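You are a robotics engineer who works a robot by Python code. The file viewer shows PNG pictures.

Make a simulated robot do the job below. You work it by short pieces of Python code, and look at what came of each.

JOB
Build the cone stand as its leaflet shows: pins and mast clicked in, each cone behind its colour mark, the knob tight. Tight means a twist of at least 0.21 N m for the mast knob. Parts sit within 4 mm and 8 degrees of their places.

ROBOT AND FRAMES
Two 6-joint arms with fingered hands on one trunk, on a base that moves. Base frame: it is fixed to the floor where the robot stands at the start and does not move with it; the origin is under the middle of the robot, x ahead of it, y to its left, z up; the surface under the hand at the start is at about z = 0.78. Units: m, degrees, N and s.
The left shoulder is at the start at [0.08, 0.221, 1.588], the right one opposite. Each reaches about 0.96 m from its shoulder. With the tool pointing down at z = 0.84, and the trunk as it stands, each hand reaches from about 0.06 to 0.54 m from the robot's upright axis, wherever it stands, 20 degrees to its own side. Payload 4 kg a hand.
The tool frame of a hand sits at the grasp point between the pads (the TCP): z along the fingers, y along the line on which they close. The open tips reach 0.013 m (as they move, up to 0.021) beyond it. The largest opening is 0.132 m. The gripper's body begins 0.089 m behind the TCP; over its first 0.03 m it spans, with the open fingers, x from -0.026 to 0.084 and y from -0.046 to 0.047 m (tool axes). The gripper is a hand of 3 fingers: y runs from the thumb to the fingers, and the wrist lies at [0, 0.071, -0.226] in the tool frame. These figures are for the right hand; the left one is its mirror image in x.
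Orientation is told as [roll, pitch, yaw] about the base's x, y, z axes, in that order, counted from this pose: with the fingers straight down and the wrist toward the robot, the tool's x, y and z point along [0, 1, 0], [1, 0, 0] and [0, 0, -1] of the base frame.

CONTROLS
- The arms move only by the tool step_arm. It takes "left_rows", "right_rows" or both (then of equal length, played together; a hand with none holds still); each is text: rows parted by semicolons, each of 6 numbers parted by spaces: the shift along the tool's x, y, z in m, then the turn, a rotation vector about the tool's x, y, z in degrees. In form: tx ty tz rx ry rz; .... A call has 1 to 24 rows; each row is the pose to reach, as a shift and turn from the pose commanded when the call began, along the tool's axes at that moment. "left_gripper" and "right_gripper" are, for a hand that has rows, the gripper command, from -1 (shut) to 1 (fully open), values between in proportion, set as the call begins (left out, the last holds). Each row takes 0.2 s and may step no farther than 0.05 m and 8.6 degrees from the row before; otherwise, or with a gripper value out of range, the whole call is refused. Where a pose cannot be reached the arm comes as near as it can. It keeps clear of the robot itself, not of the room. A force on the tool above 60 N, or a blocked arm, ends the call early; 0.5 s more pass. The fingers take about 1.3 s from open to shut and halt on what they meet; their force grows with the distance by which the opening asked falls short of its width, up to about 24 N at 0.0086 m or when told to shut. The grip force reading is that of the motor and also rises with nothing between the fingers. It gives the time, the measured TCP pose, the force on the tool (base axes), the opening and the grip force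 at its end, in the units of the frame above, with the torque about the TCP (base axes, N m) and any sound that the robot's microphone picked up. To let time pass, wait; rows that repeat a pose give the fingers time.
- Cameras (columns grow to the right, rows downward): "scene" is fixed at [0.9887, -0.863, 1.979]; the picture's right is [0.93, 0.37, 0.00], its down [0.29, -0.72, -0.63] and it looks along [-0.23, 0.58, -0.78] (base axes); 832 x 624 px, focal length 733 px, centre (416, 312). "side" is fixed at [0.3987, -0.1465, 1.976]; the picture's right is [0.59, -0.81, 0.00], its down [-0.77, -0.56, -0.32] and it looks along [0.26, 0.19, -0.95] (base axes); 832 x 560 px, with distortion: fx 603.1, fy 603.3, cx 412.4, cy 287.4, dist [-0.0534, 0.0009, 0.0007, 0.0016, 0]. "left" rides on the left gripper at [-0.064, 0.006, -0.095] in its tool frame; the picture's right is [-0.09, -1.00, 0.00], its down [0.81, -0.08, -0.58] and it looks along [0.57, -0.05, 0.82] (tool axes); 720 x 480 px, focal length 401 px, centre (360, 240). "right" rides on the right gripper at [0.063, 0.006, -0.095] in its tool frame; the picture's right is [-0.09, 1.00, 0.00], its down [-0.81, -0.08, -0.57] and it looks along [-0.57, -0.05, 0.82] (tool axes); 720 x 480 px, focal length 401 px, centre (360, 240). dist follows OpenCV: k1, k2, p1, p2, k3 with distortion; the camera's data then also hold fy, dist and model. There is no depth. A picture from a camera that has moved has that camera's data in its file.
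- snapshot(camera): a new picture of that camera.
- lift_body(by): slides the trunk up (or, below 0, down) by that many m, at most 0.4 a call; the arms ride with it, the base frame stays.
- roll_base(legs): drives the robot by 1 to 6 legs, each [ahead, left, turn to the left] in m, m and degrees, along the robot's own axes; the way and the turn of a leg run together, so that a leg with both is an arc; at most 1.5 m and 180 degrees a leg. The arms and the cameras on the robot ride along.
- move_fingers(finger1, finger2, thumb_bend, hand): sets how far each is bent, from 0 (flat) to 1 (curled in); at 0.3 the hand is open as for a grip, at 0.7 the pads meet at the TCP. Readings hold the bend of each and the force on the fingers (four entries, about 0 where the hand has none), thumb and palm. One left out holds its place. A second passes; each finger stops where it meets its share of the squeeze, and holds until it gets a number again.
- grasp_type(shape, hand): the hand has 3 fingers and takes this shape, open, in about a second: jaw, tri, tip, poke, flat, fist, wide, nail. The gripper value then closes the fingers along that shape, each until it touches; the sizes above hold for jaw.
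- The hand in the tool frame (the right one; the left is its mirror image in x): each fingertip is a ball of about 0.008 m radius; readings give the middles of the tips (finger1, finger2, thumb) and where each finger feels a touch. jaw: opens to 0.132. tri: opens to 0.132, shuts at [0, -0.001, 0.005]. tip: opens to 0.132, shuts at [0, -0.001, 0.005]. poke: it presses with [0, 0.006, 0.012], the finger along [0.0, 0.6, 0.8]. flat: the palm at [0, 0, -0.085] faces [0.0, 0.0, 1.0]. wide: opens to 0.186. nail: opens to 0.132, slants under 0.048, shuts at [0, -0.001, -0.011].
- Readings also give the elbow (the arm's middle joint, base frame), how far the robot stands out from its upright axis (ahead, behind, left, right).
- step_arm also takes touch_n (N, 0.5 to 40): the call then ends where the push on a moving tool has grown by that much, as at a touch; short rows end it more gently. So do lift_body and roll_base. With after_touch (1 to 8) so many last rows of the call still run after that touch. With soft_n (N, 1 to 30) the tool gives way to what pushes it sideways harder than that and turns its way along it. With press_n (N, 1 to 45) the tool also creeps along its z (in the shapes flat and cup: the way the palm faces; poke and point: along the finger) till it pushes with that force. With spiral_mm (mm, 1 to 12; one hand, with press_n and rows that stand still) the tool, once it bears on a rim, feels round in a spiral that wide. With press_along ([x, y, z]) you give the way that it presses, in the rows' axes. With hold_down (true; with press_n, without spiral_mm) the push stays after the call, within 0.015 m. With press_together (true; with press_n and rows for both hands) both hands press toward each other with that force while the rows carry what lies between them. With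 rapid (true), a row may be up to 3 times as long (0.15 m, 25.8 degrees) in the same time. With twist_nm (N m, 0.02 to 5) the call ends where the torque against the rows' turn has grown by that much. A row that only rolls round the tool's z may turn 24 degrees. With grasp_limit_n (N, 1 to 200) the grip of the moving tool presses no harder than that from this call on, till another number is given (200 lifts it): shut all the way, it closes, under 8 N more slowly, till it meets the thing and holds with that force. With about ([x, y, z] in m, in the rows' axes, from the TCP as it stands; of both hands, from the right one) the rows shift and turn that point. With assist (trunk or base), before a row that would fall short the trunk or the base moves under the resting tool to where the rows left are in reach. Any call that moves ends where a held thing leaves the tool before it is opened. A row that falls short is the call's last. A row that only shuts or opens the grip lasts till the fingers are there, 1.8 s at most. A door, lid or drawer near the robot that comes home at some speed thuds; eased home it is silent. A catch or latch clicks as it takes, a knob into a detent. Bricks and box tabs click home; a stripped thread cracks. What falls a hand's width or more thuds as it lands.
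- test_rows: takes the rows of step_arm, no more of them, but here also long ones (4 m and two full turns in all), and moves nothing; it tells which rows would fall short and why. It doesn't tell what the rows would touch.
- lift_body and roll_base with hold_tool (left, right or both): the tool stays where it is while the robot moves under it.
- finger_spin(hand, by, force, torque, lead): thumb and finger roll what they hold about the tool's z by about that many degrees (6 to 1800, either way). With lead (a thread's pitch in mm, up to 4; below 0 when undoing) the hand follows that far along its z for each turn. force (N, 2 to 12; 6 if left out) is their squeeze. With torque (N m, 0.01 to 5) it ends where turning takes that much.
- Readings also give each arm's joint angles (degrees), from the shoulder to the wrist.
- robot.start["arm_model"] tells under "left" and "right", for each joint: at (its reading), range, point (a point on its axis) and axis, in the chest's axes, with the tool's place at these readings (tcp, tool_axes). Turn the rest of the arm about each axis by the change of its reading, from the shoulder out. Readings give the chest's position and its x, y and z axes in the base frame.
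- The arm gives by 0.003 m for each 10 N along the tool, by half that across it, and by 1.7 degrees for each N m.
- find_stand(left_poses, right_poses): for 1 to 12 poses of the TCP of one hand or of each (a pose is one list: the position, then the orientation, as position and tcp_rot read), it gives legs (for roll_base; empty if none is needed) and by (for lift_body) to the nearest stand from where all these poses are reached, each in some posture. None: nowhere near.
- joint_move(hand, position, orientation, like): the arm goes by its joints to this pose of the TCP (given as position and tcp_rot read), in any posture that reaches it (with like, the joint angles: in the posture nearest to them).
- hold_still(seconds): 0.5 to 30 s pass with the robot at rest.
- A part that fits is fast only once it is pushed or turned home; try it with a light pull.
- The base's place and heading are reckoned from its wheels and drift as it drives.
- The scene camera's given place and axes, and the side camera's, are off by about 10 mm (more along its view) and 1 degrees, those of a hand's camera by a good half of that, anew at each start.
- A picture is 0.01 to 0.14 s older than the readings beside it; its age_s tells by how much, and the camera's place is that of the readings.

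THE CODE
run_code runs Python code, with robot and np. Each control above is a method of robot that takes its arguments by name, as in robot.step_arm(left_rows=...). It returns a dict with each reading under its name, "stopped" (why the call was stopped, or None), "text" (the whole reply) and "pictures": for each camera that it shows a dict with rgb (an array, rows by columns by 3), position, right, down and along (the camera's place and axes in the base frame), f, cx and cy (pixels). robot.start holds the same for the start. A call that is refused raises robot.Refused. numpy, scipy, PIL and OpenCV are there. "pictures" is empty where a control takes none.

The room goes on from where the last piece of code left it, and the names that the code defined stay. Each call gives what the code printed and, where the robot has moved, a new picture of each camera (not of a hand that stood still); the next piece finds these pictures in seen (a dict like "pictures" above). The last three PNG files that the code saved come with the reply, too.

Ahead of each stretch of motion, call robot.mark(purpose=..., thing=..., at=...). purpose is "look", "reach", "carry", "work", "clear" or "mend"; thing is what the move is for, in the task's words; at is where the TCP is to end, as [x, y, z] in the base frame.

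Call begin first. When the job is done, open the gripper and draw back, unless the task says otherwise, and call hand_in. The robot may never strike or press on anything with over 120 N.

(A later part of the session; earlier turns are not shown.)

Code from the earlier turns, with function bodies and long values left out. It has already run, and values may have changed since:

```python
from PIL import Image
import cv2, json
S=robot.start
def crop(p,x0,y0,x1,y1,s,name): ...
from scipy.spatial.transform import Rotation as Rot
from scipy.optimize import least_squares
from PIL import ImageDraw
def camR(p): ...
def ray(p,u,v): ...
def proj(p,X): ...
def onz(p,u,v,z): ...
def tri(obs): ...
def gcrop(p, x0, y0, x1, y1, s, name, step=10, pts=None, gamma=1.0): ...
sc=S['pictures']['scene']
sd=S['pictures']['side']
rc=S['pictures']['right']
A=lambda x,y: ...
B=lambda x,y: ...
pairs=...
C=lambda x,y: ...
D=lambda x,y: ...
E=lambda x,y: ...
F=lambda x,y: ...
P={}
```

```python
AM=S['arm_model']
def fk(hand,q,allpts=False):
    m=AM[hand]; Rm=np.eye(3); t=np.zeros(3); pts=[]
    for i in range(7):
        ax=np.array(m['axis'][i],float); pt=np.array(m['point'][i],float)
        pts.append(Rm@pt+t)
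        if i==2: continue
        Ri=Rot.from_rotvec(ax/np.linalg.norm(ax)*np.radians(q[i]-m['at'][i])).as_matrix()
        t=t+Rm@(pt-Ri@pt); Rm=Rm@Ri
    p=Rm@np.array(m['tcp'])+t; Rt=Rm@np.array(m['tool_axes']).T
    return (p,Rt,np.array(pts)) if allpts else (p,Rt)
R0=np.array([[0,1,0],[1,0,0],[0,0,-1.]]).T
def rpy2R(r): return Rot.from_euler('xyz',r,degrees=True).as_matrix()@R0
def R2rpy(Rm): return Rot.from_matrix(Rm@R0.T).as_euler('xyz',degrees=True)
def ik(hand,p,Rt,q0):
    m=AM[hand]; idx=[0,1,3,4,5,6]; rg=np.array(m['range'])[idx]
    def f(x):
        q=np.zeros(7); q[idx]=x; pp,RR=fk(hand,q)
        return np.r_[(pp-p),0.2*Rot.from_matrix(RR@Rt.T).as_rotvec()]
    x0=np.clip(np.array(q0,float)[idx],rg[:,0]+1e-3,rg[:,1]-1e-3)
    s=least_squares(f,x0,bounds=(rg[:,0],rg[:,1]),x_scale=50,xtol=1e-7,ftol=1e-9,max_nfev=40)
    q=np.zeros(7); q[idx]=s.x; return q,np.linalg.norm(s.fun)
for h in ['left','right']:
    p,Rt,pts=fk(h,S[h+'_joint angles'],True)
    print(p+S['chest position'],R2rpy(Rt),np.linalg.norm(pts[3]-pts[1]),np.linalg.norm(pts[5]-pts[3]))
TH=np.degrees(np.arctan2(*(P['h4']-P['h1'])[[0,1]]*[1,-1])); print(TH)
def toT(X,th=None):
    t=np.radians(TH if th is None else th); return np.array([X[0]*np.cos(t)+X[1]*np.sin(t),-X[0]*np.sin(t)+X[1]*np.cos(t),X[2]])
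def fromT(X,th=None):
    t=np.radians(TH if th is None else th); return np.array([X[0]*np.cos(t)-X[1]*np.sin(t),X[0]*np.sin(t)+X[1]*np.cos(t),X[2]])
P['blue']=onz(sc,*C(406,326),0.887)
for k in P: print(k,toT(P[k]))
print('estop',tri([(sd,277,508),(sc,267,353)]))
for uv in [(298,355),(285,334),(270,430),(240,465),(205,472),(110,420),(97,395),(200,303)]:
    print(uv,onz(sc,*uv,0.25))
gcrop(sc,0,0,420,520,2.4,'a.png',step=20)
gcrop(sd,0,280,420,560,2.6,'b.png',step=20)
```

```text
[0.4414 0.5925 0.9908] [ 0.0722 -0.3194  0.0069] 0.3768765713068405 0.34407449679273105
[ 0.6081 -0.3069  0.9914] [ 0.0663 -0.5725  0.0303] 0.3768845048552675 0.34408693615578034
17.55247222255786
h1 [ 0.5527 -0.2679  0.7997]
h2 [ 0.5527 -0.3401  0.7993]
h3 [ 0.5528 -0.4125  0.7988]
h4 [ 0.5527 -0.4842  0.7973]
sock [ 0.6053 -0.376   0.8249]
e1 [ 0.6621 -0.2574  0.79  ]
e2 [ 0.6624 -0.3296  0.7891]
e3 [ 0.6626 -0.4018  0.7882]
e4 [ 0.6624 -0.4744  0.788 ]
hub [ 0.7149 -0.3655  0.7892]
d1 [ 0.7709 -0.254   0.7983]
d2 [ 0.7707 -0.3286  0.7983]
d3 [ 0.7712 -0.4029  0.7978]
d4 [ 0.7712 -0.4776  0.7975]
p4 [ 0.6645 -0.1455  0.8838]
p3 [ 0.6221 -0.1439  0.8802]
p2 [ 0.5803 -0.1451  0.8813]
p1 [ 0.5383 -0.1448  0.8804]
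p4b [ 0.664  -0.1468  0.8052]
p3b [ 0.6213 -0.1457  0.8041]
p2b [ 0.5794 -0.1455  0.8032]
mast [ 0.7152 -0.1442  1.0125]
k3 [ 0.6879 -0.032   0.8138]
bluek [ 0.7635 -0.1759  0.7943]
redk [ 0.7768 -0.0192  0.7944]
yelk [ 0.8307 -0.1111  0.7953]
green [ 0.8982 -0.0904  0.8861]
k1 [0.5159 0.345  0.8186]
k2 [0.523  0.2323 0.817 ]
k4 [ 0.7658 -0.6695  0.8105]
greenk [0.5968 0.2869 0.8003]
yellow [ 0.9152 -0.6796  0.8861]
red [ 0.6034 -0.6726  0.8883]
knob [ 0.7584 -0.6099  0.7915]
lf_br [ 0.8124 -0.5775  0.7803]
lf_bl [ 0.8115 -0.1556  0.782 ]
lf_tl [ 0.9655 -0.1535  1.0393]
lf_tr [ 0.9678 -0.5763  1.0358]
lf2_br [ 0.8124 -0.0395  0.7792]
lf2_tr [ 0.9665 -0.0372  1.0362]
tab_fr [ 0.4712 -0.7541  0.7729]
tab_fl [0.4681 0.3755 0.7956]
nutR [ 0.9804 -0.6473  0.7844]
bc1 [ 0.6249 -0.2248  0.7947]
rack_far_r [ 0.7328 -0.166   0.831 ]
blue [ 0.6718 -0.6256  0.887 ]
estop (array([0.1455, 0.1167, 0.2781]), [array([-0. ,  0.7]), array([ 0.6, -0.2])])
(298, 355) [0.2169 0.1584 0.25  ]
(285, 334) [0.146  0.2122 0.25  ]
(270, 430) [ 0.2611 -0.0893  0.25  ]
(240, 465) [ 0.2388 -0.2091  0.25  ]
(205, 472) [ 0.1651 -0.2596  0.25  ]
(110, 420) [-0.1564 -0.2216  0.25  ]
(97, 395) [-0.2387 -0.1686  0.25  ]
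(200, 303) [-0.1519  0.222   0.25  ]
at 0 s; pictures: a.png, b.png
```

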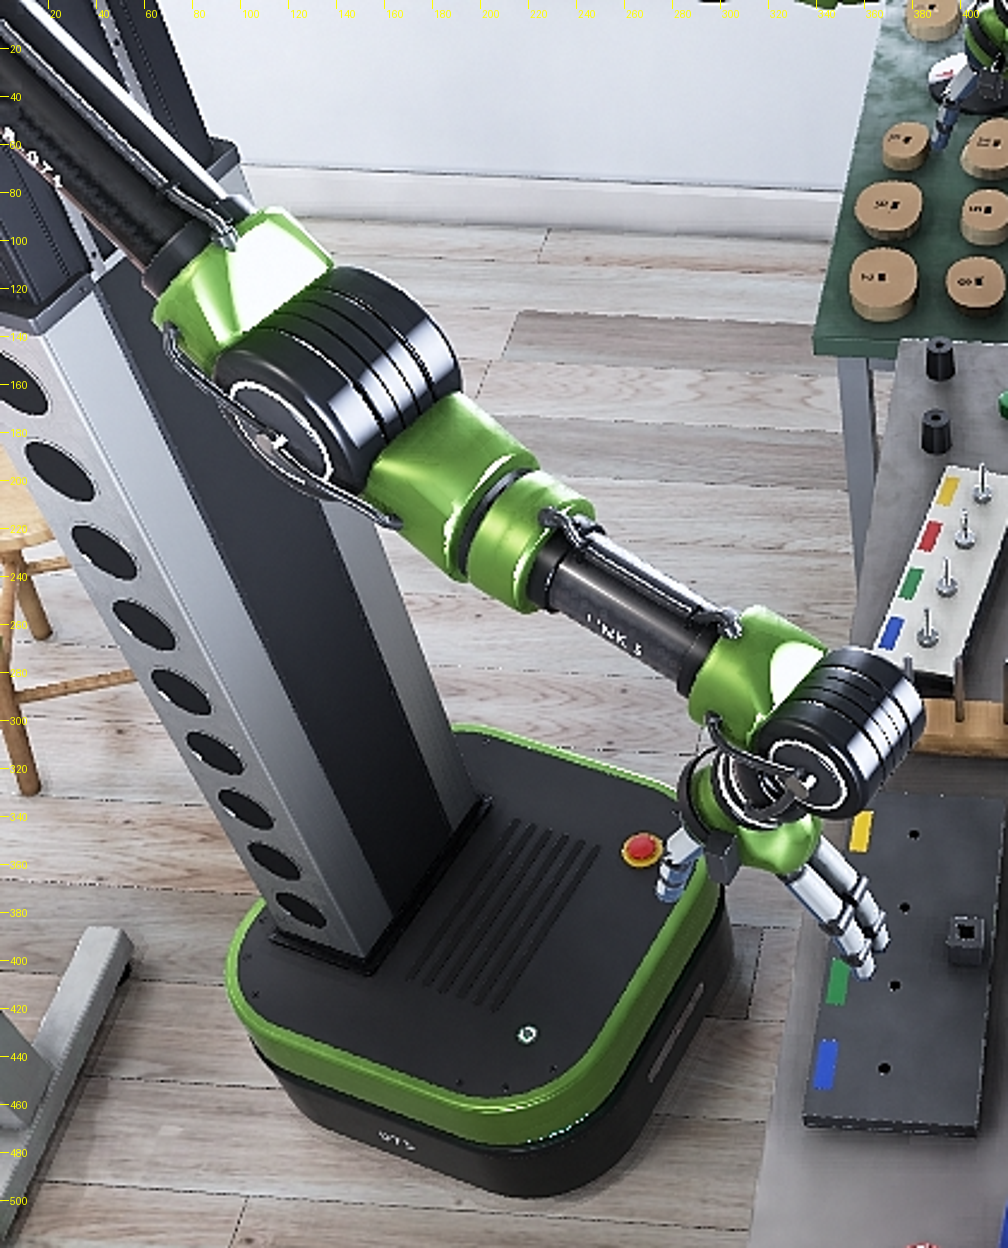

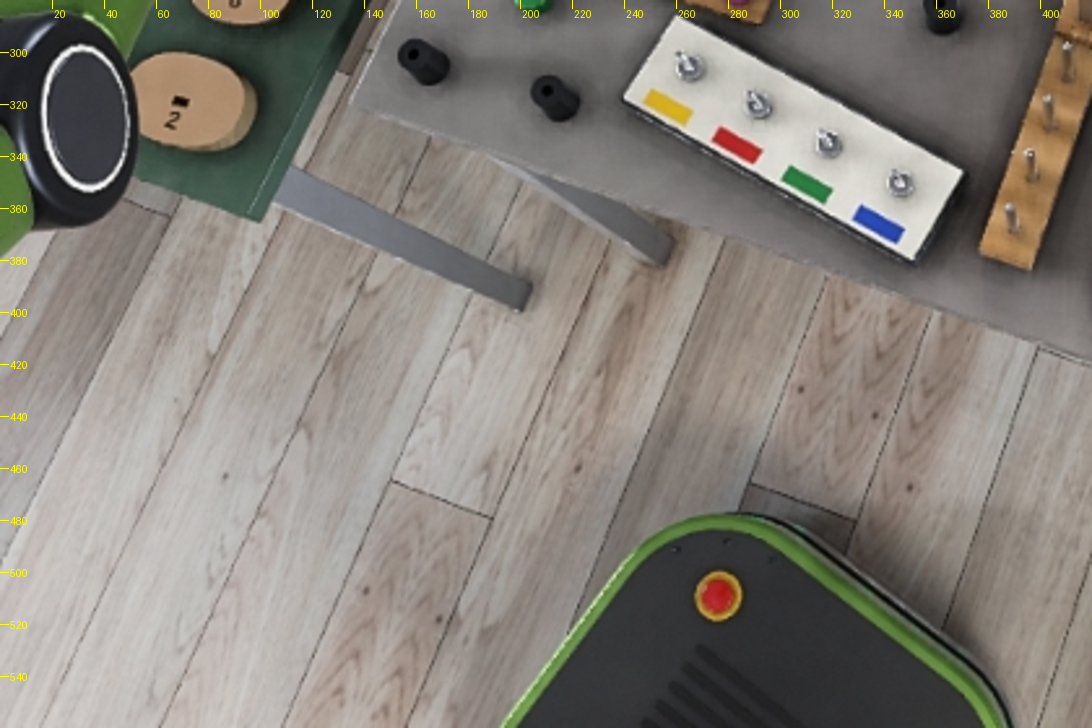

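```python
def RT(psi,tilt=(0,0)): # table-relative orientation
    return rpy2R([tilt[0],tilt[1],psi+TH])
def ik_an(hand,p,Rt):
    # p,Rt in chest frame: try few seeds
    best=None
    for q0 in ([10,40,0,60,0,-90,0],[10,40,0,60,50,-90,90],[10,40,0,60,-50,-90,-90],[10,40,0,60,50,-90,-90],[10,40,0,60,-50,-90,90]):
        q,e=ik(hand,p,Rt,q0)
        if best is None or e<best[1]: best=(q,e)
        if e<1e-4: break
    return best
def margin(hand,q):
    rg=np.array(AM[hand]['range']); m=np.minimum(q-rg[:,0],rg[:,1]-q); m[2]=99; return m.min(),int(m.argmin())
def tochest(stand,pT,psi):
    a,l,dh,z=stand
    Rz=Rot.from_euler('z',-dh,degrees=True).as_matrix()
    return Rz@(np.array(pT)-[a,l,z]), rpy2R([0,0,psi-dh])
keys=[('right','p1',(0.538,-0.145,0.87),90),('right','p4',(0.664,-0.145,0.92),90),('right','h1',(0.553,-0.268,0.80),90),('right','h1u',(0.553,-0.268,1.0),90),
('right','h4',(0.553,-0.484,0.80),90),('right','h4u',(0.553,-0.484,1.0),90),
('right','d1',(0.771,-0.254,0.79),90),('right','d4',(0.771,-0.478,0.79),90),('right','d4b',(0.771,-0.478,0.79),135),('right','d4c',(0.771,-0.478,0.79),45),
('right','k4',(0.766,-0.67,0.79),90),('right','yel',(0.915,-0.68,0.86),90),('right','yelu',(0.9,-0.68,0.95),90),
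('right','mast',(0.715,-0.144,1.07),90),('right','sock',(0.605,-0.376,1.07),90),('right','gd',(0.69,-0.365,0.78),-90),('right','gdu',(0.59,-0.376,1.06),-90),
('left','k1',(0.516,0.345,0.79),-90),('left','green',(0.898,-0.09,0.86),-90),('left','greenu',(0.89,-0.09,0.98),-90),('left','h1',(0.553,-0.268,0.8),-90),('left','h3',(0.553,-0.412,0.8),-90),('left','h3u',(0.553,-0.412,1.0),-90),('left','mast',(0.715,-0.144,1.07),-90),('left','sock',(0.605,-0.376,1.07),-90)]
for stand in [(0.2,-0.27,0,1.45),(0.2,-0.27,0,1.35),(0.24,-0.3,0,1.4)]:
    print(stand)
    for h,n,pT,psi in keys:
        q,e=ik_an(h,*tochest(stand,pT,psi)); print('  ',h,n,np.round(q),round(e,4),np.round(margin(h,q)))
print(onz(sc,45,390,0.04),onz(sc,0,480,0.04),toT(onz(sc,335,620,0.6)))
```

```text
(0.2, -0.27, 0, 1.45)
   right p1 [ -57.   12.    0.   81.  -25. -115.  -43.] 0.0484 [0. 5.]
   right p4 [ -46.   30.    0.   63.  -31. -115.  -55.] 0.0339 [0. 5.]
   right h1 [ -47.    4.    0.   83.  -29. -115.  -49.] 0.0024 [0. 5.]
   right h1u [ -44.   -8.    0.  123.  -35. -115.  -69.] 0.0923 [0. 5.]
   right h4 [-16. -14.   0. 101. -39. -98. -76.] 0.0 [17.  5.]
   right h4u [ -14.  -14.    0.  134.  -44. -115. -100.] 0.0272 [0. 5.]
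   right d1 [-32.  47.   0.  12. -33. -84. -47.] 0.0049 [10.  3.]
   right d4 [-10.  22.   0.  58. -39. -88. -76.] 0.0 [27.  5.]
   right d4b [  -8.   12.    0.   72.  -36.  -62. -116.] 0.0 [53.  5.]
   right d4c [  -7.   33.    0.   39.  -24. -104.  -38.] 0.0 [11.  5.]
   right k4 [ 12.  21.   0.  58. -41. -74. -93.] 0.0 [41.  5.]
   right yel [ 11.  54.   0.  12. -45. -62. -80.] 0.0176 [10.  3.]
   right yelu [ 11.  45.   0.  44. -40. -83. -98.] 0.0 [32.  5.]
   right mast [ -44.   34.    0.   79.  -41. -115.  -74.] 0.0878 [0. 5.]
   right sock [ -28.   -5.    0.  133.  -46. -115.  -95.] 0.0852 [0. 5.]
   right gd [ -8.   7.   0.  76.  40. -80.  92.] 0.0 [35.  5.]
   right gdu [  -8.   -1.    0.  134.   45. -115.  125.] 0.0088 [0. 5.]
   left k1 [  54.    4.    0.   81.  -28.  -55. -134.] 0.0 [38.  6.]
   left green [-10.  54.   0.  12. -40. -77. -67.] 0.0064 [10.  3.]
   left greenu [ -10.   42.    0.   55.  -40. -102.  -87.] 0.0 [13.  5.]
   left h1 [ -46.    3.    0.   84.  -29. -115.  -50.] 0.0016 [0. 5.]
   left h3 [ -57.   23.    0.   57.  -22. -114.  -35.] 0.0 [1. 5.]
   left h3u [ -56.    8.    0.  104.  -30. -115.  -55.] 0.1079 [0. 5.]
   left mast [ -21.   14.    0.  112.  -49. -115. -102.] 0.0587 [0. 5.]
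   left sock [ -50.   11.    0.  112.  -40. -115.  -71.] 0.1227 [0. 5.]
(0.2, -0.27, 0, 1.35)
   right p1 [ -56.    5.    0.  104.  -28. -115.  -52.] 0.0976 [0. 5.]
   right p4 [ -46.   24.    0.   87.  -37. -115.  -67.] 0.0857 [0. 5.]
   right h1 [ -45.   -4.    0.  106.  -32. -115.  -60.] 0.0506 [0. 5.]
   right h1u [ -44.   -8.    0.  137.  -41. -115.  -78.] 0.1319 [0. 5.]
   right h4 [ -16.  -14.    0.  118.  -42. -111.  -87.] 0.0 [4. 5.]
   right h4u [ -13.  -13.    0.  147.  -48. -115. -111.] 0.0676 [0. 5.]
   right d1 [ -32.   34.    0.   54.  -35. -109.  -64.] 0.0 [6. 5.]
   right d4 [ -10.   19.    0.   78.  -40. -102.  -87.] 0.0 [13.  5.]
   right d4b [  -8.   11.    0.   90.  -32.  -76. -126.] 0.0 [39.  5.]
   right d4c [  -6.   26.    0.   65.  -28. -115.  -49.] 0.0336 [0. 5.]
   right k4 [  12.   19.    0.   78.  -39.  -88. -104.] 0.0 [27.  5.]
   right yel [ 10.  49.   0.  38. -40. -82. -97.] 0.0 [33.  5.]
   right yelu [  11.   46.    0.   60.  -39.  -96. -108.] 0.0 [19.  5.]
   right mast [ -46.   35.    0.   91.  -54. -115.  -88.] 0.1233 [0. 5.]
   right sock [ -33.    2.    0.  140.  -62. -115. -111.] 0.1218 [0. 5.]
   right gd [ -8.   6.   0.  95.  40. -93. 103.] 0.0 [22.  5.]
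   right gdu [  -6.    4.    0.  143.   52. -115.  137.] 0.052 [0. 5.]
   left k1 [  54.    4.    0.   99.  -24.  -70. -142.] 0.0 [30.  6.]
   left green [-10.  44.   0.  48. -40. -98. -84.] 0.0 [17.  5.]
   left greenu [ -10.   45.    0.   67.  -43. -113.  -97.] 0.0 [2. 5.]
   left h1 [ -44.   -4.    0.  106.  -32. -115.  -61.] 0.0494 [0. 5.]
   left h3 [ -56.   14.    0.   83.  -26. -115.  -46.] 0.06 [0. 5.]
   left h3u [ -57.    7.    0.  118.  -38. -115.  -64.] 0.1491 [0. 5.]
   left mast [ -24.   20.    0.  119.  -61. -115. -116.] 0.0916 [0. 5.]
   left sock [ -54.   16.    0.  119.  -58. -115.  -88.] 0.1576 [0. 5.]
(0.24, -0.3, 0, 1.4)
   right p1 [ -62.    8.    0.   93.  -22. -115.  -40.] 0.0826 [0. 5.]
   right p4 [ -51.   24.    0.   79.  -31. -115.  -57.] 0.0741 [0. 5.]
   right h1 [ -52.   -3.    0.   97.  -27. -115.  -48.] 0.0399 [0. 5.]
   right h1u [ -50.  -12.    0.  133.  -33. -115.  -64.] 0.1247 [0. 5.]
   right h4 [ -25.  -19.    0.  114.  -38. -110.  -74.] 0.0 [5. 5.]
   right h4u [ -19.  -22.    0.  147.  -42. -115.  -97.] 0.0593 [0. 5.]
   right d1 [ -37.   33.    0.   48.  -32. -105.  -55.] 0.0 [10.  5.]
   right d4 [ -14.   14.    0.   77.  -39. -100.  -80.] 0.0 [15.  5.]
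   right d4b [ -13.    5.    0.   88.  -35.  -73. -118.] 0.0 [42.  5.]
   right d4c [ -10.   21.    0.   66.  -25. -115.  -42.] 0.0207 [0. 5.]
   right k4 [ 10.  12.   0.  80. -40. -85. -99.] 0.0 [30.  5.]
   right yel [  8.  39.   0.  50. -40. -84. -95.] 0.0 [31.  5.]
   right yelu [   9.   36.    0.   70.  -40.  -97. -107.] 0.0 [18.  5.]
   right mast [ -49.   30.    0.   91.  -46. -115.  -77.] 0.1211 [0. 5.]
   right sock [ -34.  -10.    0.  144.  -46. -115.  -92.] 0.119 [0. 5.]
   right gd [-13.   0.   0.  92.  39. -84. 102.] 0.0 [31.  5.]
   right gdu [ -15.   -2.    0.  144.   45. -115.  136.] 0.0216 [0. 5.]
   left k1 [  61.    4.    0.   90.  -22.  -60. -145.] 0.0 [27.  6.]
   left green [ -8.  35.   0.  57. -40. -96. -85.] 0.0 [19.  5.]
   left greenu [  -8.   35.    0.   76.  -43. -111.  -98.] 0.0 [4. 5.]
   left h1 [ -46.   -9.    0.  104.  -30. -115.  -55.] 0.0291 [0. 5.]
   left h3 [ -58.    8.    0.   84.  -23. -115.  -40.] 0.0437 [0. 5.]
   left h3u [ -57.   -3.    0.  123.  -30. -115.  -56.] 0.1353 [0. 5.]
   left mast [ -20.    9.    0.  126.  -54. -115. -111.] 0.0777 [0. 5.]
   left sock [ -52.    2.    0.  128.  -44. -115.  -75.] 0.1486 [0. 5.]
[-0.5504 -0.1289  0.04  ] [-0.4678 -0.4244  0.04  ] [ 0.5084 -0.7347  0.6   ]
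at 0 s; pictures: none, as the robot has not moved
```

```python
robot.mark(purpose="reach",thing="pin",at=[0.557,0.024,0.87])
r=robot.grasp_type(shape="tip",hand="right")
print(r['text'])
s=robot.snapshot(camera="right")
print(s.keys())
p=s['pictures']['right']
gcrop(p,420,60,720,480,2.6,'a.png',step=20,pts=[proj(p,np.array(r['right_position'])+rpy2R(r['right_tcp_rot'])@np.array(t)) for t in r['right_fingertips']])
gcrop(p,0,160,240,480,3,'b.png',step=20,pts=[proj(p,np.array(r['right_position'])+rpy2R(r['right_tcp_rot'])@np.array(t)) for t in r['right_fingertips']])
```

```text
clock: 0.9
left_position: [0.4412, 0.5934, 0.9861]
left_tcp_rot: [0.0, 0.0, 0.0]
left_force: [-0.1, -0.4, 0.0]
left_wrist_torque: [-0.03, 0.01, -0.01]
left_opening: 0.1317
left_grasp_force: 0.1
left_shape: jaw
left_bend: [0.3, 0.3, 0.3]
left_finger forces: [0.0, 0.0, 0.1, 0.0, 0.1, 0.0]
left_fingertips: [[-0.0119, 0.0743, 0.0051], [0.0116, 0.0746, 0.0049], [0.0002, -0.0741, 0.0043]]
left_joint angles: [41.0, 32.3, 0.0, 51.2, -27.2, -113.3, -45.2]
left_elbow: [0.2557, 0.3745, 1.2908]
right_position: [0.61, -0.3053, 0.9894]
right_tcp_rot: [-0.1, -0.1, 0.0]
right_force: [0.4, 0.6, 0.7]
right_wrist_torque: [0.0, 0.01, 0.01]
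right_opening: 0.132
right_grasp_force: 0.0
right_shape: tip
right_bend: [0.3, 0.3, 0.3]
right_finger forces: [0.1, 0.1, 0.0, 0.0, 0.1, 0.0]
right_fingertips: [[0.0117, 0.0739, 0.0047], [-0.012, 0.0744, 0.0046], [0.0004, -0.0745, 0.0041]]
right_joint angles: [8.2, 41.7, 0.0, 34.7, -5.9, -115.8, -8.8]
right_elbow: [0.3562, -0.2614, 1.3325]
trunk travel left (down, up): [-0.84, 0.0]
robot x, y, heading: [0.0032, 0.0046, -0.4]
stands out: [0.738, 0.29, 0.65, 0.35]
chest position: [0.0053, 0.0004, 1.5871]
chest axes: [[1.0, 0.0, -0.0031], [0.0, 1.0, -0.0008], [0.0031, 0.0008, 1.0]]
dict_keys(['stopped', 'text', 'taken', 'pictures'])
at 1 s; pictures: scene, side, a.png, b.png
```

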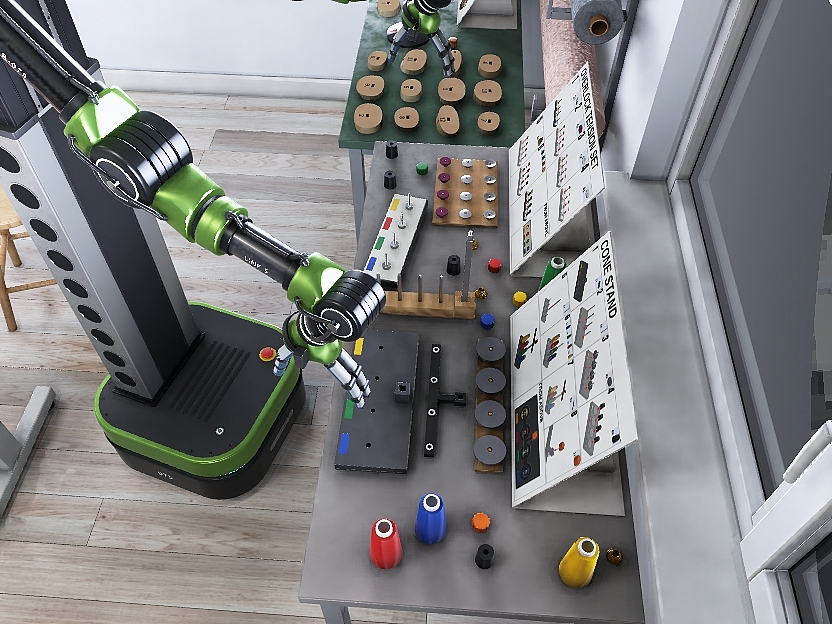

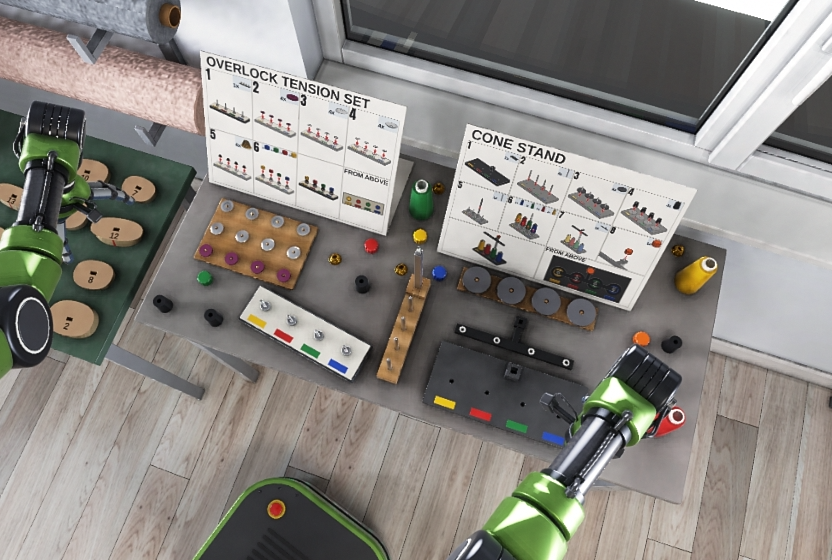

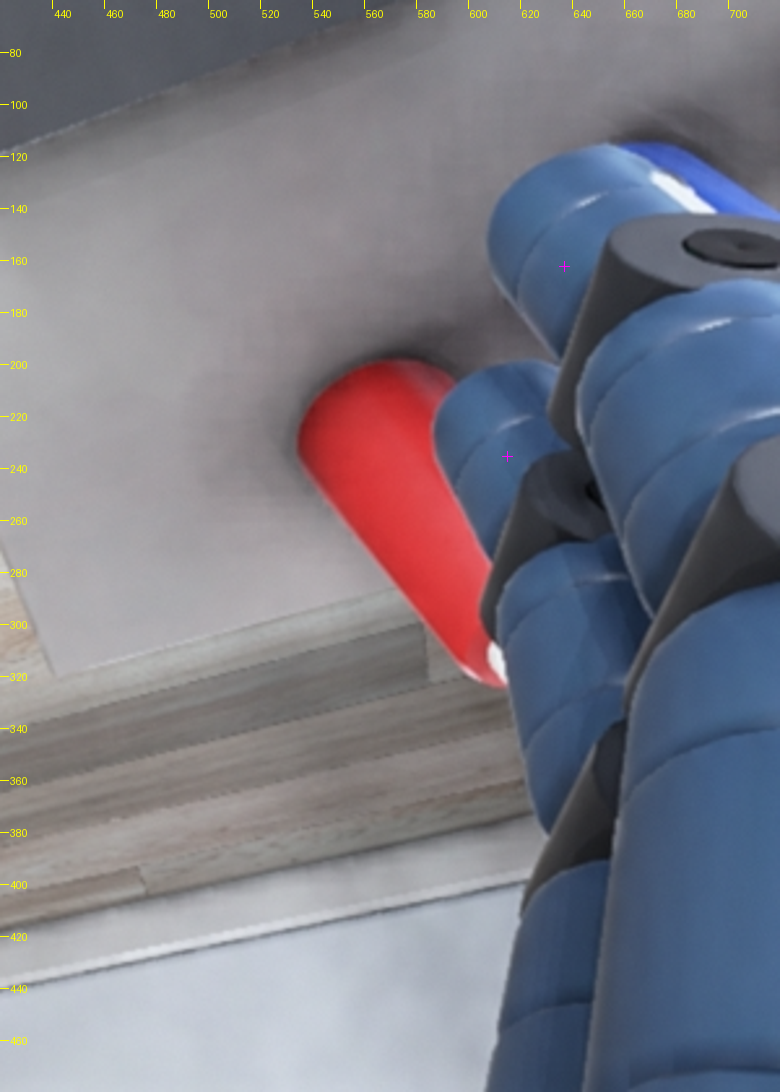

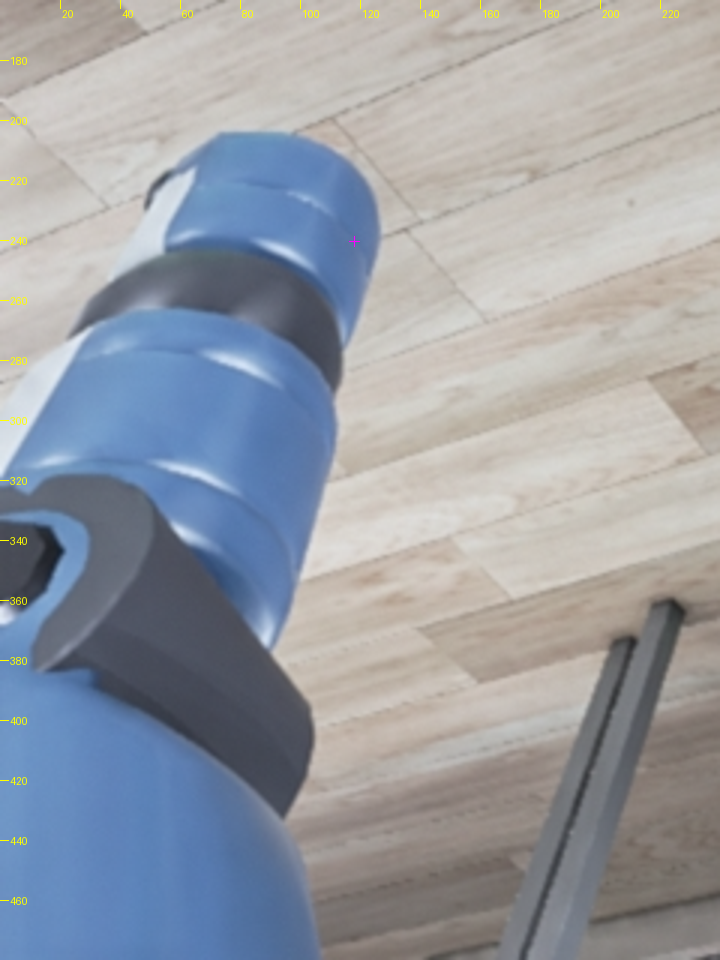

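```python
def Rh(hand,h,phi,th=None):
    th=TH if th is None else th
    sg=1 if hand=='right' else -1
    return rpy2R([0,0,th+h-90*sg])@Rot.from_euler('y',sg*phi,degrees=True).as_matrix()
def tochest2(stand,hand,pT,h,phi):
    a,l,dh,z=stand
    Rz=Rot.from_euler('z',-dh,degrees=True).as_matrix()
    return Rz@(np.array(pT)-[a,l,z]), Rh(hand,h-dh,phi,0)
def ik2(hand,p,Rt):
    sg=1 if hand=='right' else -1
    best=None
    for q0 in ([0,10,0,80,45*sg,-80,95*sg],[-30,0,0,80,90*sg,-50,90*sg],[0,0,0,80,135*sg,-50,45*sg]):
        q,e=ik(hand,p,Rt,q0)
        if best is None or e<best[1]: best=(q,e)
        if e<1e-4: break
    return best
keys=[('right','p1',(0.538,-0.145,0.86),0,90),('right','p4',(0.664,-0.145,0.90),0,90),('right','h1',(0.553,-0.268,0.85),0,90),('right','h4',(0.553,-0.484,0.85),0,90),('right','h4back',(0.52,-0.484,0.92),0,90),
('right','d1',(0.771,-0.254,0.80),40,0),('right','d1',(0.771,-0.254,0.80),0,0),('right','d1',(0.771,-0.254,0.80),-40,0),('right','d4',(0.771,-0.478,0.80),40,0),('right','d4',(0.771,-0.478,0.80),-40,0),
('right','h1u',(0.553,-0.268,0.93),0,0),('right','h4u',(0.553,-0.484,0.93),0,0),('right','h4',(0.553,-0.484,0.80),0,0),
('right','k4',(0.766,-0.67,0.8),-20,0),('right','yel',(0.915,-0.68,0.86),-10,60),('right','red',(0.603,-0.673,0.86),0,60),('right','c1',(0.553,-0.268,0.97),0,60),('right','c4',(0.553,-0.484,0.97),0,60),
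('right','mast',(0.715,-0.144,0.95),0,90),('right','sock',(0.605,-0.376,0.95),0,90),('right','gd',(0.69,-0.365,0.785),0,0),('right','gdu',(0.59,-0.376,1.04),0,0),('right','knob',(0.758,-0.61,0.79),-20,0),
('left','k1',(0.516,0.345,0.8),90,0),('left','k2',(0.523,0.232,0.8),70,0),('left','k3',(0.688,-0.032,0.8),0,0),('left','h1',(0.553,-0.268,0.8),0,0),('left','h1u',(0.553,-0.268,0.94),0,0),('left','h3',(0.553,-0.412,0.8),0,0),('left','h3u',(0.553,-0.412,0.94),0,0),
('left','green',(0.898,-0.09,0.86),0,60),('left','c3',(0.553,-0.412,0.97),0,60),('left','c3',(0.553,-0.412,0.87),0,60)]
for stand in [(0.13,-0.32,0,1.44),(0.10,-0.32,0,1.40)]:
    print(stand)
    for h,n,pT,hd,phi in keys:
        q,e=ik2(h,*tochest2(stand,h,pT,hd,phi)); el=fk(h,q,True)[2][3]
        print('  ',h,n,hd,np.round(q),round(e,4),np.round(margin(h,q)),np.round(el,2))
for pic,rd in [(rc,S),(p,r)]:
    Rt=rpy2R(rd['right_tcp_rot']); print(Rt.T@(pic['position']-rd['right_position']), camR(pic)@Rt)
```

```text
(0.13, -0.32, 0, 1.44)
   right p1 0 [-72.   5.   0.  54.  50.  44.  49.] 0.0 [35.  0.] [ 0.1  -0.15 -0.37]
   right p4 0 [-55.  11.   0.  54.  32.  29.  62.] 0.0 [52.  3.] [ 0.14 -0.14 -0.36]
   right h1 0 [-59. -11.   0.  68.  33.  37.  62.] 0.0 [48.  0.] [ 0.06 -0.25 -0.38]
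   right h4 0 [  6. -26.   0.  79. 120. -56. -46.] 0.0 [40.  1.] [-0.05 -0.21 -0.35]
   right h4back 0 [  8. -37.   0.  98. 113. -54. -36.] 0.0 [29.  1.] [-0.12 -0.19 -0.32]
   right d1 40 [-21.  51.   0.  12.  39. -73.  56.] 0.0376 [10.  3.] [ 0.37 -0.11 -0.21]
   right d1 0 [-21.  49.   0.  12.  47. -54.  85.] 0.01 [10.  3.] [ 0.36 -0.11 -0.21]
   right d1 -40 [-24.  37.   0.  36.  27. -39. 138.] 0.0 [34.  6.] [ 0.31 -0.12 -0.28]
   right d4 40 [ -1.  50.   0.  12.  30. -87.  43.] 0.0121 [10.  3.] [ 0.39 -0.22 -0.21]
   right d4 -40 [ -1.  24.   0.  57.  35. -58. 118.] 0.0 [54.  6.] [ 0.26 -0.22 -0.33]
   right h1u 0 [-30.   5.   0. 106.  34. -88. 126.] 0.0 [27.  5.] [ 0.14 -0.19 -0.37]
   right h4u 0 [   2.   -3.    0.  115.   42. -108.  103.] 0.0 [7. 5.] [ 0.09 -0.22 -0.38]
   right h4 0 [  2.  -5.   0.  95.  40. -91.  88.] 0.0 [24.  5.] [ 0.08 -0.22 -0.38]
   right k4 -20 [ 20.  37.   0.  36.  41. -77.  79.] 0.0 [34.  3.] [ 0.32 -0.31 -0.28]
   right yel -10 [ 19.  33.   0.  32.  81. -48.   7.] 0.0 [30.  3.] [ 0.3  -0.3  -0.29]
   right red 0 [ 45. -13.   0.  93.  68. -86.  12.] 0.0 [29.  5.] [ 0.04 -0.19 -0.37]
   right c1 0 [-53. -20.   0. 117. -16. -32. 128.] 0.0 [30.  3.] [ 0.02 -0.29 -0.37]
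   right c4 0 [  5. -36.   0. 127.  60. -53.  40.] 0.0 [20.  3.] [-0.11 -0.21 -0.33]
   right mast 0 [-49.  12.   0.  62.  30.  18.  61.] 0.0 [58.  0.] [ 0.15 -0.14 -0.36]
   right sock 0 [-29. -24.   0.  98. 145. -20. -56.] 0.0 [19.  4.] [-0.03 -0.28 -0.36]
   right gd 0 [-12.  20.   0.  61.  40. -75.  94.] 0.0 [40.  5.] [ 0.24 -0.19 -0.34]
   right gdu 0 [ -14.   11.    0.  118.   42. -111.  126.] 0.0 [4. 5.] [ 0.18 -0.2  -0.36]
   right knob -20 [ 14.  30.   0.  45.  41. -75.  85.] 0.0 [40.  5.] [ 0.29 -0.28 -0.3 ]
   left k1 90 [  62.   21.    0.   62. -142.   67.  -72.] 0.0 [22.  4.] [ 0.16  0.37 -0.34]
   left k2 70 [  55.    9.    0.   79. -141.   79.  -80.] 0.0 [23.  4.] [ 0.13  0.3  -0.36]
   left k3 0 [  16.   20.    0.   63. -142.   95. -107.] 0.0 [20.  5.] [ 0.24  0.27 -0.34]
   left h1 0 [ -16.   -3.    0.   93. -141.   80.  -78.] 0.0 [23.  4.] [ 0.09  0.21 -0.38]
   left h1u 0 [ -16.   -1.    0.  114. -141.   98.  -63.] 0.0 [17.  5.] [ 0.11  0.21 -0.37]
   left h3 0 [ -35.    7.    0.   82. -145.   67.  -63.] 0.0 [19.  4.] [ 0.14  0.17 -0.37]
   left h3u 0 [ -35.    8.    0.  103. -148.   87.  -50.] 0.0 [16.  4.] [ 0.15  0.17 -0.37]
   left green 0 [   9.   25.    0.   47. -104.   50. -165.] 0.0 [7. 6.] [ 0.26  0.25 -0.32]
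   left c3 0 [ -47.  -18.    0.  115. -164.   28.  -82.] 0.0392 [0. 4.] [ 0.02  0.28 -0.37]
   left c3 0 [ -60.  -13.    0.   91.  -73.  -17. -172.] 0.022 [0. 6.] [ 0.05  0.26 -0.37]
(0.1, -0.32, 0, 1.4)
   right p1 0 [-67.   2.   0.  65.  53.  35.  42.] 0.0 [40.  0.] [ 0.1  -0.17 -0.37]
   right p4 0 [-51.  10.   0.  62.  34.  21.  58.] 0.0 [56.  0.] [ 0.14 -0.14 -0.36]
   right h1 0 [-53. -12.   0.  78.  30.  28.  63.] 0.0 [54.  0.] [ 0.05 -0.26 -0.37]
   right h4 0 [  5. -26.   0.  87. 115. -51. -37.] 0.0 [40.  1.] [-0.05 -0.21 -0.35]
   right h4back 0 [  6. -36.   0. 106. 108. -50. -27.] 0.0 [30.  1.] [-0.11 -0.2  -0.33]
   right d1 40 [-20.  54.   0.  12.  38. -76.  58.] 0.0397 [10.  3.] [ 0.38 -0.11 -0.19]
   right d1 0 [-20.  53.   0.  12.  46. -57.  87.] 0.0114 [10.  3.] [ 0.38 -0.11 -0.19]
   right d1 -40 [-23.  41.   0.  36.  25. -43. 139.] 0.0 [33.  6.] [ 0.33 -0.11 -0.26]
   right d4 40 [ -1.  53.   0.  12.  30. -90.  44.] 0.0147 [10.  3.] [ 0.4  -0.22 -0.19]
   right d4 -40 [ -1.  28.   0.  57.  33. -61. 121.] 0.0 [51.  6.] [ 0.29 -0.22 -0.31]
   right h1u 0 [-28.  10.   0. 106.  35. -94. 128.] 0.0 [21.  5.] [ 0.17 -0.17 -0.36]
   right h4u 0 [   2.    3.    0.  115.   44. -112.  108.] 0.0 [3. 5.] [ 0.13 -0.22 -0.37]
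   right h4 0 [  2.  -1.   0.  97.  40. -96.  93.] 0.0 [19.  5.] [ 0.11 -0.22 -0.38]
   right k4 -20 [ 19.  41.   0.  35.  41. -79.  82.] 0.0 [33.  3.] [ 0.34 -0.31 -0.26]
   right yel -10 [ 18.  36.   0.  35.  76. -49.  15.] 0.0 [33.  3.] [ 0.31 -0.3  -0.28]
   right red 0 [ 41. -11.   0.  98.  67. -85.  20.] 0.0 [30.  5.] [ 0.05 -0.2  -0.38]
   right c1 0 [-48. -16.   0. 121.  -6. -38. 117.] 0.0 [26.  3.] [ 0.03 -0.27 -0.37]
   right c4 0 [  4. -31.   0. 131.  55. -57.  50.] 0.0 [16.  3.] [-0.08 -0.21 -0.34]
   right mast 0 [-46.  13.   0.  67.  34.  11.  57.] 0.0 [61.  0.] [ 0.16 -0.13 -0.36]
   right sock 0 [-25. -22.   0. 104. 119. -17. -30.] 0.0 [43.  3.] [-0.02 -0.27 -0.36]
   right gd 0 [-12.  24.   0.  62.  40. -79.  96.] 0.0 [36.  5.] [ 0.26 -0.18 -0.33]
   right gdu 0 [ -13.   18.    0.  116.   44. -115.  129.] 0.0012 [0. 5.] [ 0.22 -0.19 -0.34]
   right knob -20 [ 14.  35.   0.  45.  41. -78.  88.] 0.0 [37.  5.] [ 0.31 -0.28 -0.29]
   left k1 90 [  59.   23.    0.   66. -144.   70.  -66.] 0.0 [20.  4.] [ 0.17  0.37 -0.33]
   left k2 70 [  52.   11.    0.   83. -142.   81.  -73.] 0.0 [22.  4.] [ 0.14  0.31 -0.36]
   left k3 0 [  15.   25.    0.   63. -141.   98. -103.] 0.0 [17.  5.] [ 0.26  0.27 -0.32]
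   left h1 0 [ -14.    1.    0.   95. -141.   86.  -75.] 0.0 [23.  4.] [ 0.12  0.21 -0.37]
   left h1u 0 [ -14.    5.    0.  114. -140.  104.  -60.] 0.0 [11.  5.] [ 0.15  0.2  -0.37]
   left h3 0 [ -33.   10.    0.   84. -145.   73.  -61.] 0.0 [19.  4.] [ 0.16  0.16 -0.36]
   left h3u 0 [ -33.   14.    0.  103. -147.   92.  -49.] 0.0 [17.  4.] [ 0.18  0.15 -0.35]
   left green 0 [   9.   28.    0.   49. -109.   51. -158.] 0.0 [14.  6.] [ 0.28  0.25 -0.31]
   left c3 0 [ -44.  -14.    0.  119. -164.   36.  -82.] 0.0349 [0. 4.] [ 0.04  0.26 -0.37]
   left c3 0 [ -46.  -14.    0.  102. -164.   20.  -84.] 0.0273 [0. 4.] [ 0.04  0.26 -0.37]
[ 0.0626  0.0046 -0.0948] [[-0.0932  0.9956  0.0007]
 [-0.8156 -0.076  -0.5735]
 [-0.571  -0.054   0.8191]]
[ 0.0627  0.0046 -0.0946] [[-0.0932  0.9956  0.0002]
 [-0.8152 -0.0763 -0.5741]
 [-0.5716 -0.0536  0.8187]]
at 1 s; pictures: none, as the robot has not moved
```

```python
def ik2(hand,p,Rt,seeds=None):
    best=None
    for q0 in seeds or ([0,10,0,80,45,-80,95],[-30,0,0,80,90,-50,90],[0,0,0,80,135,-50,45]):
        q,e=ik(hand,p,Rt,q0)
        if best is None or e<best[1]: best=(q,e)
        if e<1e-4: break
    return best
LOG=[]; PICS=[]
def rec(r,tag=''):
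    global last
    last=r; LOG.append((tag,{k:v for k,v in r.items() if k!='pictures'}))
    return r
def brief(r,hand):
    Rt=rpy2R(r[hand+'_tcp_rot'])
    print(hand,'t',r['clock'],'stopped',r['stopped'],'T',toT(r[hand+'_position']),'rot',r[hand+'_tcp_rot'],'F',r[hand+'_force'],'M',r[hand+'_wrist_torque'],'open',r[hand+'_opening'],'gf',r[hand+'_grasp_force'],'ff',r[hand+'_finger forces'],'q',r[hand+'_joint angles'])
def snap(cam,tag=''):
    p=robot.snapshot(camera=cam)['pictures'][cam]; p=dict(p); p['cam']=cam; p['tag']=tag
    if cam in('left','right'):
        p['tcp']=np.array(last[cam+'_position']); p['Rt']=rpy2R(last[cam+'_tcp_rot']); p['tips']=np.array(last[cam+'_fingertips'])
    PICS.append(p); return p
robot.mark(purpose="reach",thing="pin",at=list(fromT([0.725,-0.625,0.989])))
r=rec(robot.roll_base(legs=[[0.166,-0.303,17.9]]),'roll')
print(r['text'])
pr=snap('right','afterroll'); pl=snap('left','afterroll')
```

```text
clock: 3.8
left_position: [0.4581, 0.417, 0.9883]
left_tcp_rot: [-0.1, 0.2, 17.4]
left_force: [-1.4, 0.0, 0.0]
left_wrist_torque: [-0.01, 0.01, -0.02]
left_opening: 0.1317
left_grasp_force: 0.0
left_shape: jaw
left_bend: [0.3, 0.3, 0.3]
left_finger forces: [0.0, 0.1, 0.0, 0.1, 0.0, 0.0]
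left_fingertips: [[-0.0119, 0.0743, 0.0051], [0.0116, 0.0746, 0.0049], [0.0002, -0.0741, 0.0043]]
left_joint angles: [40.9, 32.5, 0.0, 51.0, -27.2, -113.3, -45.0]
left_elbow: [0.3446, 0.1512, 1.2899]
right_position: [0.8842, -0.3921, 0.9865]
right_tcp_rot: [0.0, -0.1, 17.2]
right_force: [0.5, -0.1, -0.6]
right_wrist_torque: [0.01, 0.01, -0.01]
right_opening: 0.132
right_grasp_force: 0.1
right_shape: tip
right_bend: [0.3, 0.3, 0.3]
right_finger forces: [0.0, 0.1, 0.0, 0.0, 0.0, 0.0]
right_fingertips: [[0.0117, 0.0739, 0.0047], [-0.012, 0.0744, 0.0046], [0.0004, -0.0745, 0.0041]]
right_joint angles: [8.2, 41.7, 0.0, 34.7, -5.9, -115.8, -8.8]
right_elbow: [0.6247, -0.4241, 1.3339]
trunk travel left (down, up): [-0.84, 0.0]
robot x, y, heading: [0.2121, -0.2839, 17.1]
stands out: [0.739, 0.29, 0.648, 0.351]
chest position: [0.2167, -0.2795, 1.5858]
chest axes: [[0.9548, 0.2973, -0.0039], [-0.2973, 0.9548, 0.0002], [0.0038, 0.0009, 1.0]]
at 4 s; pictures: scene, right, left, side
```

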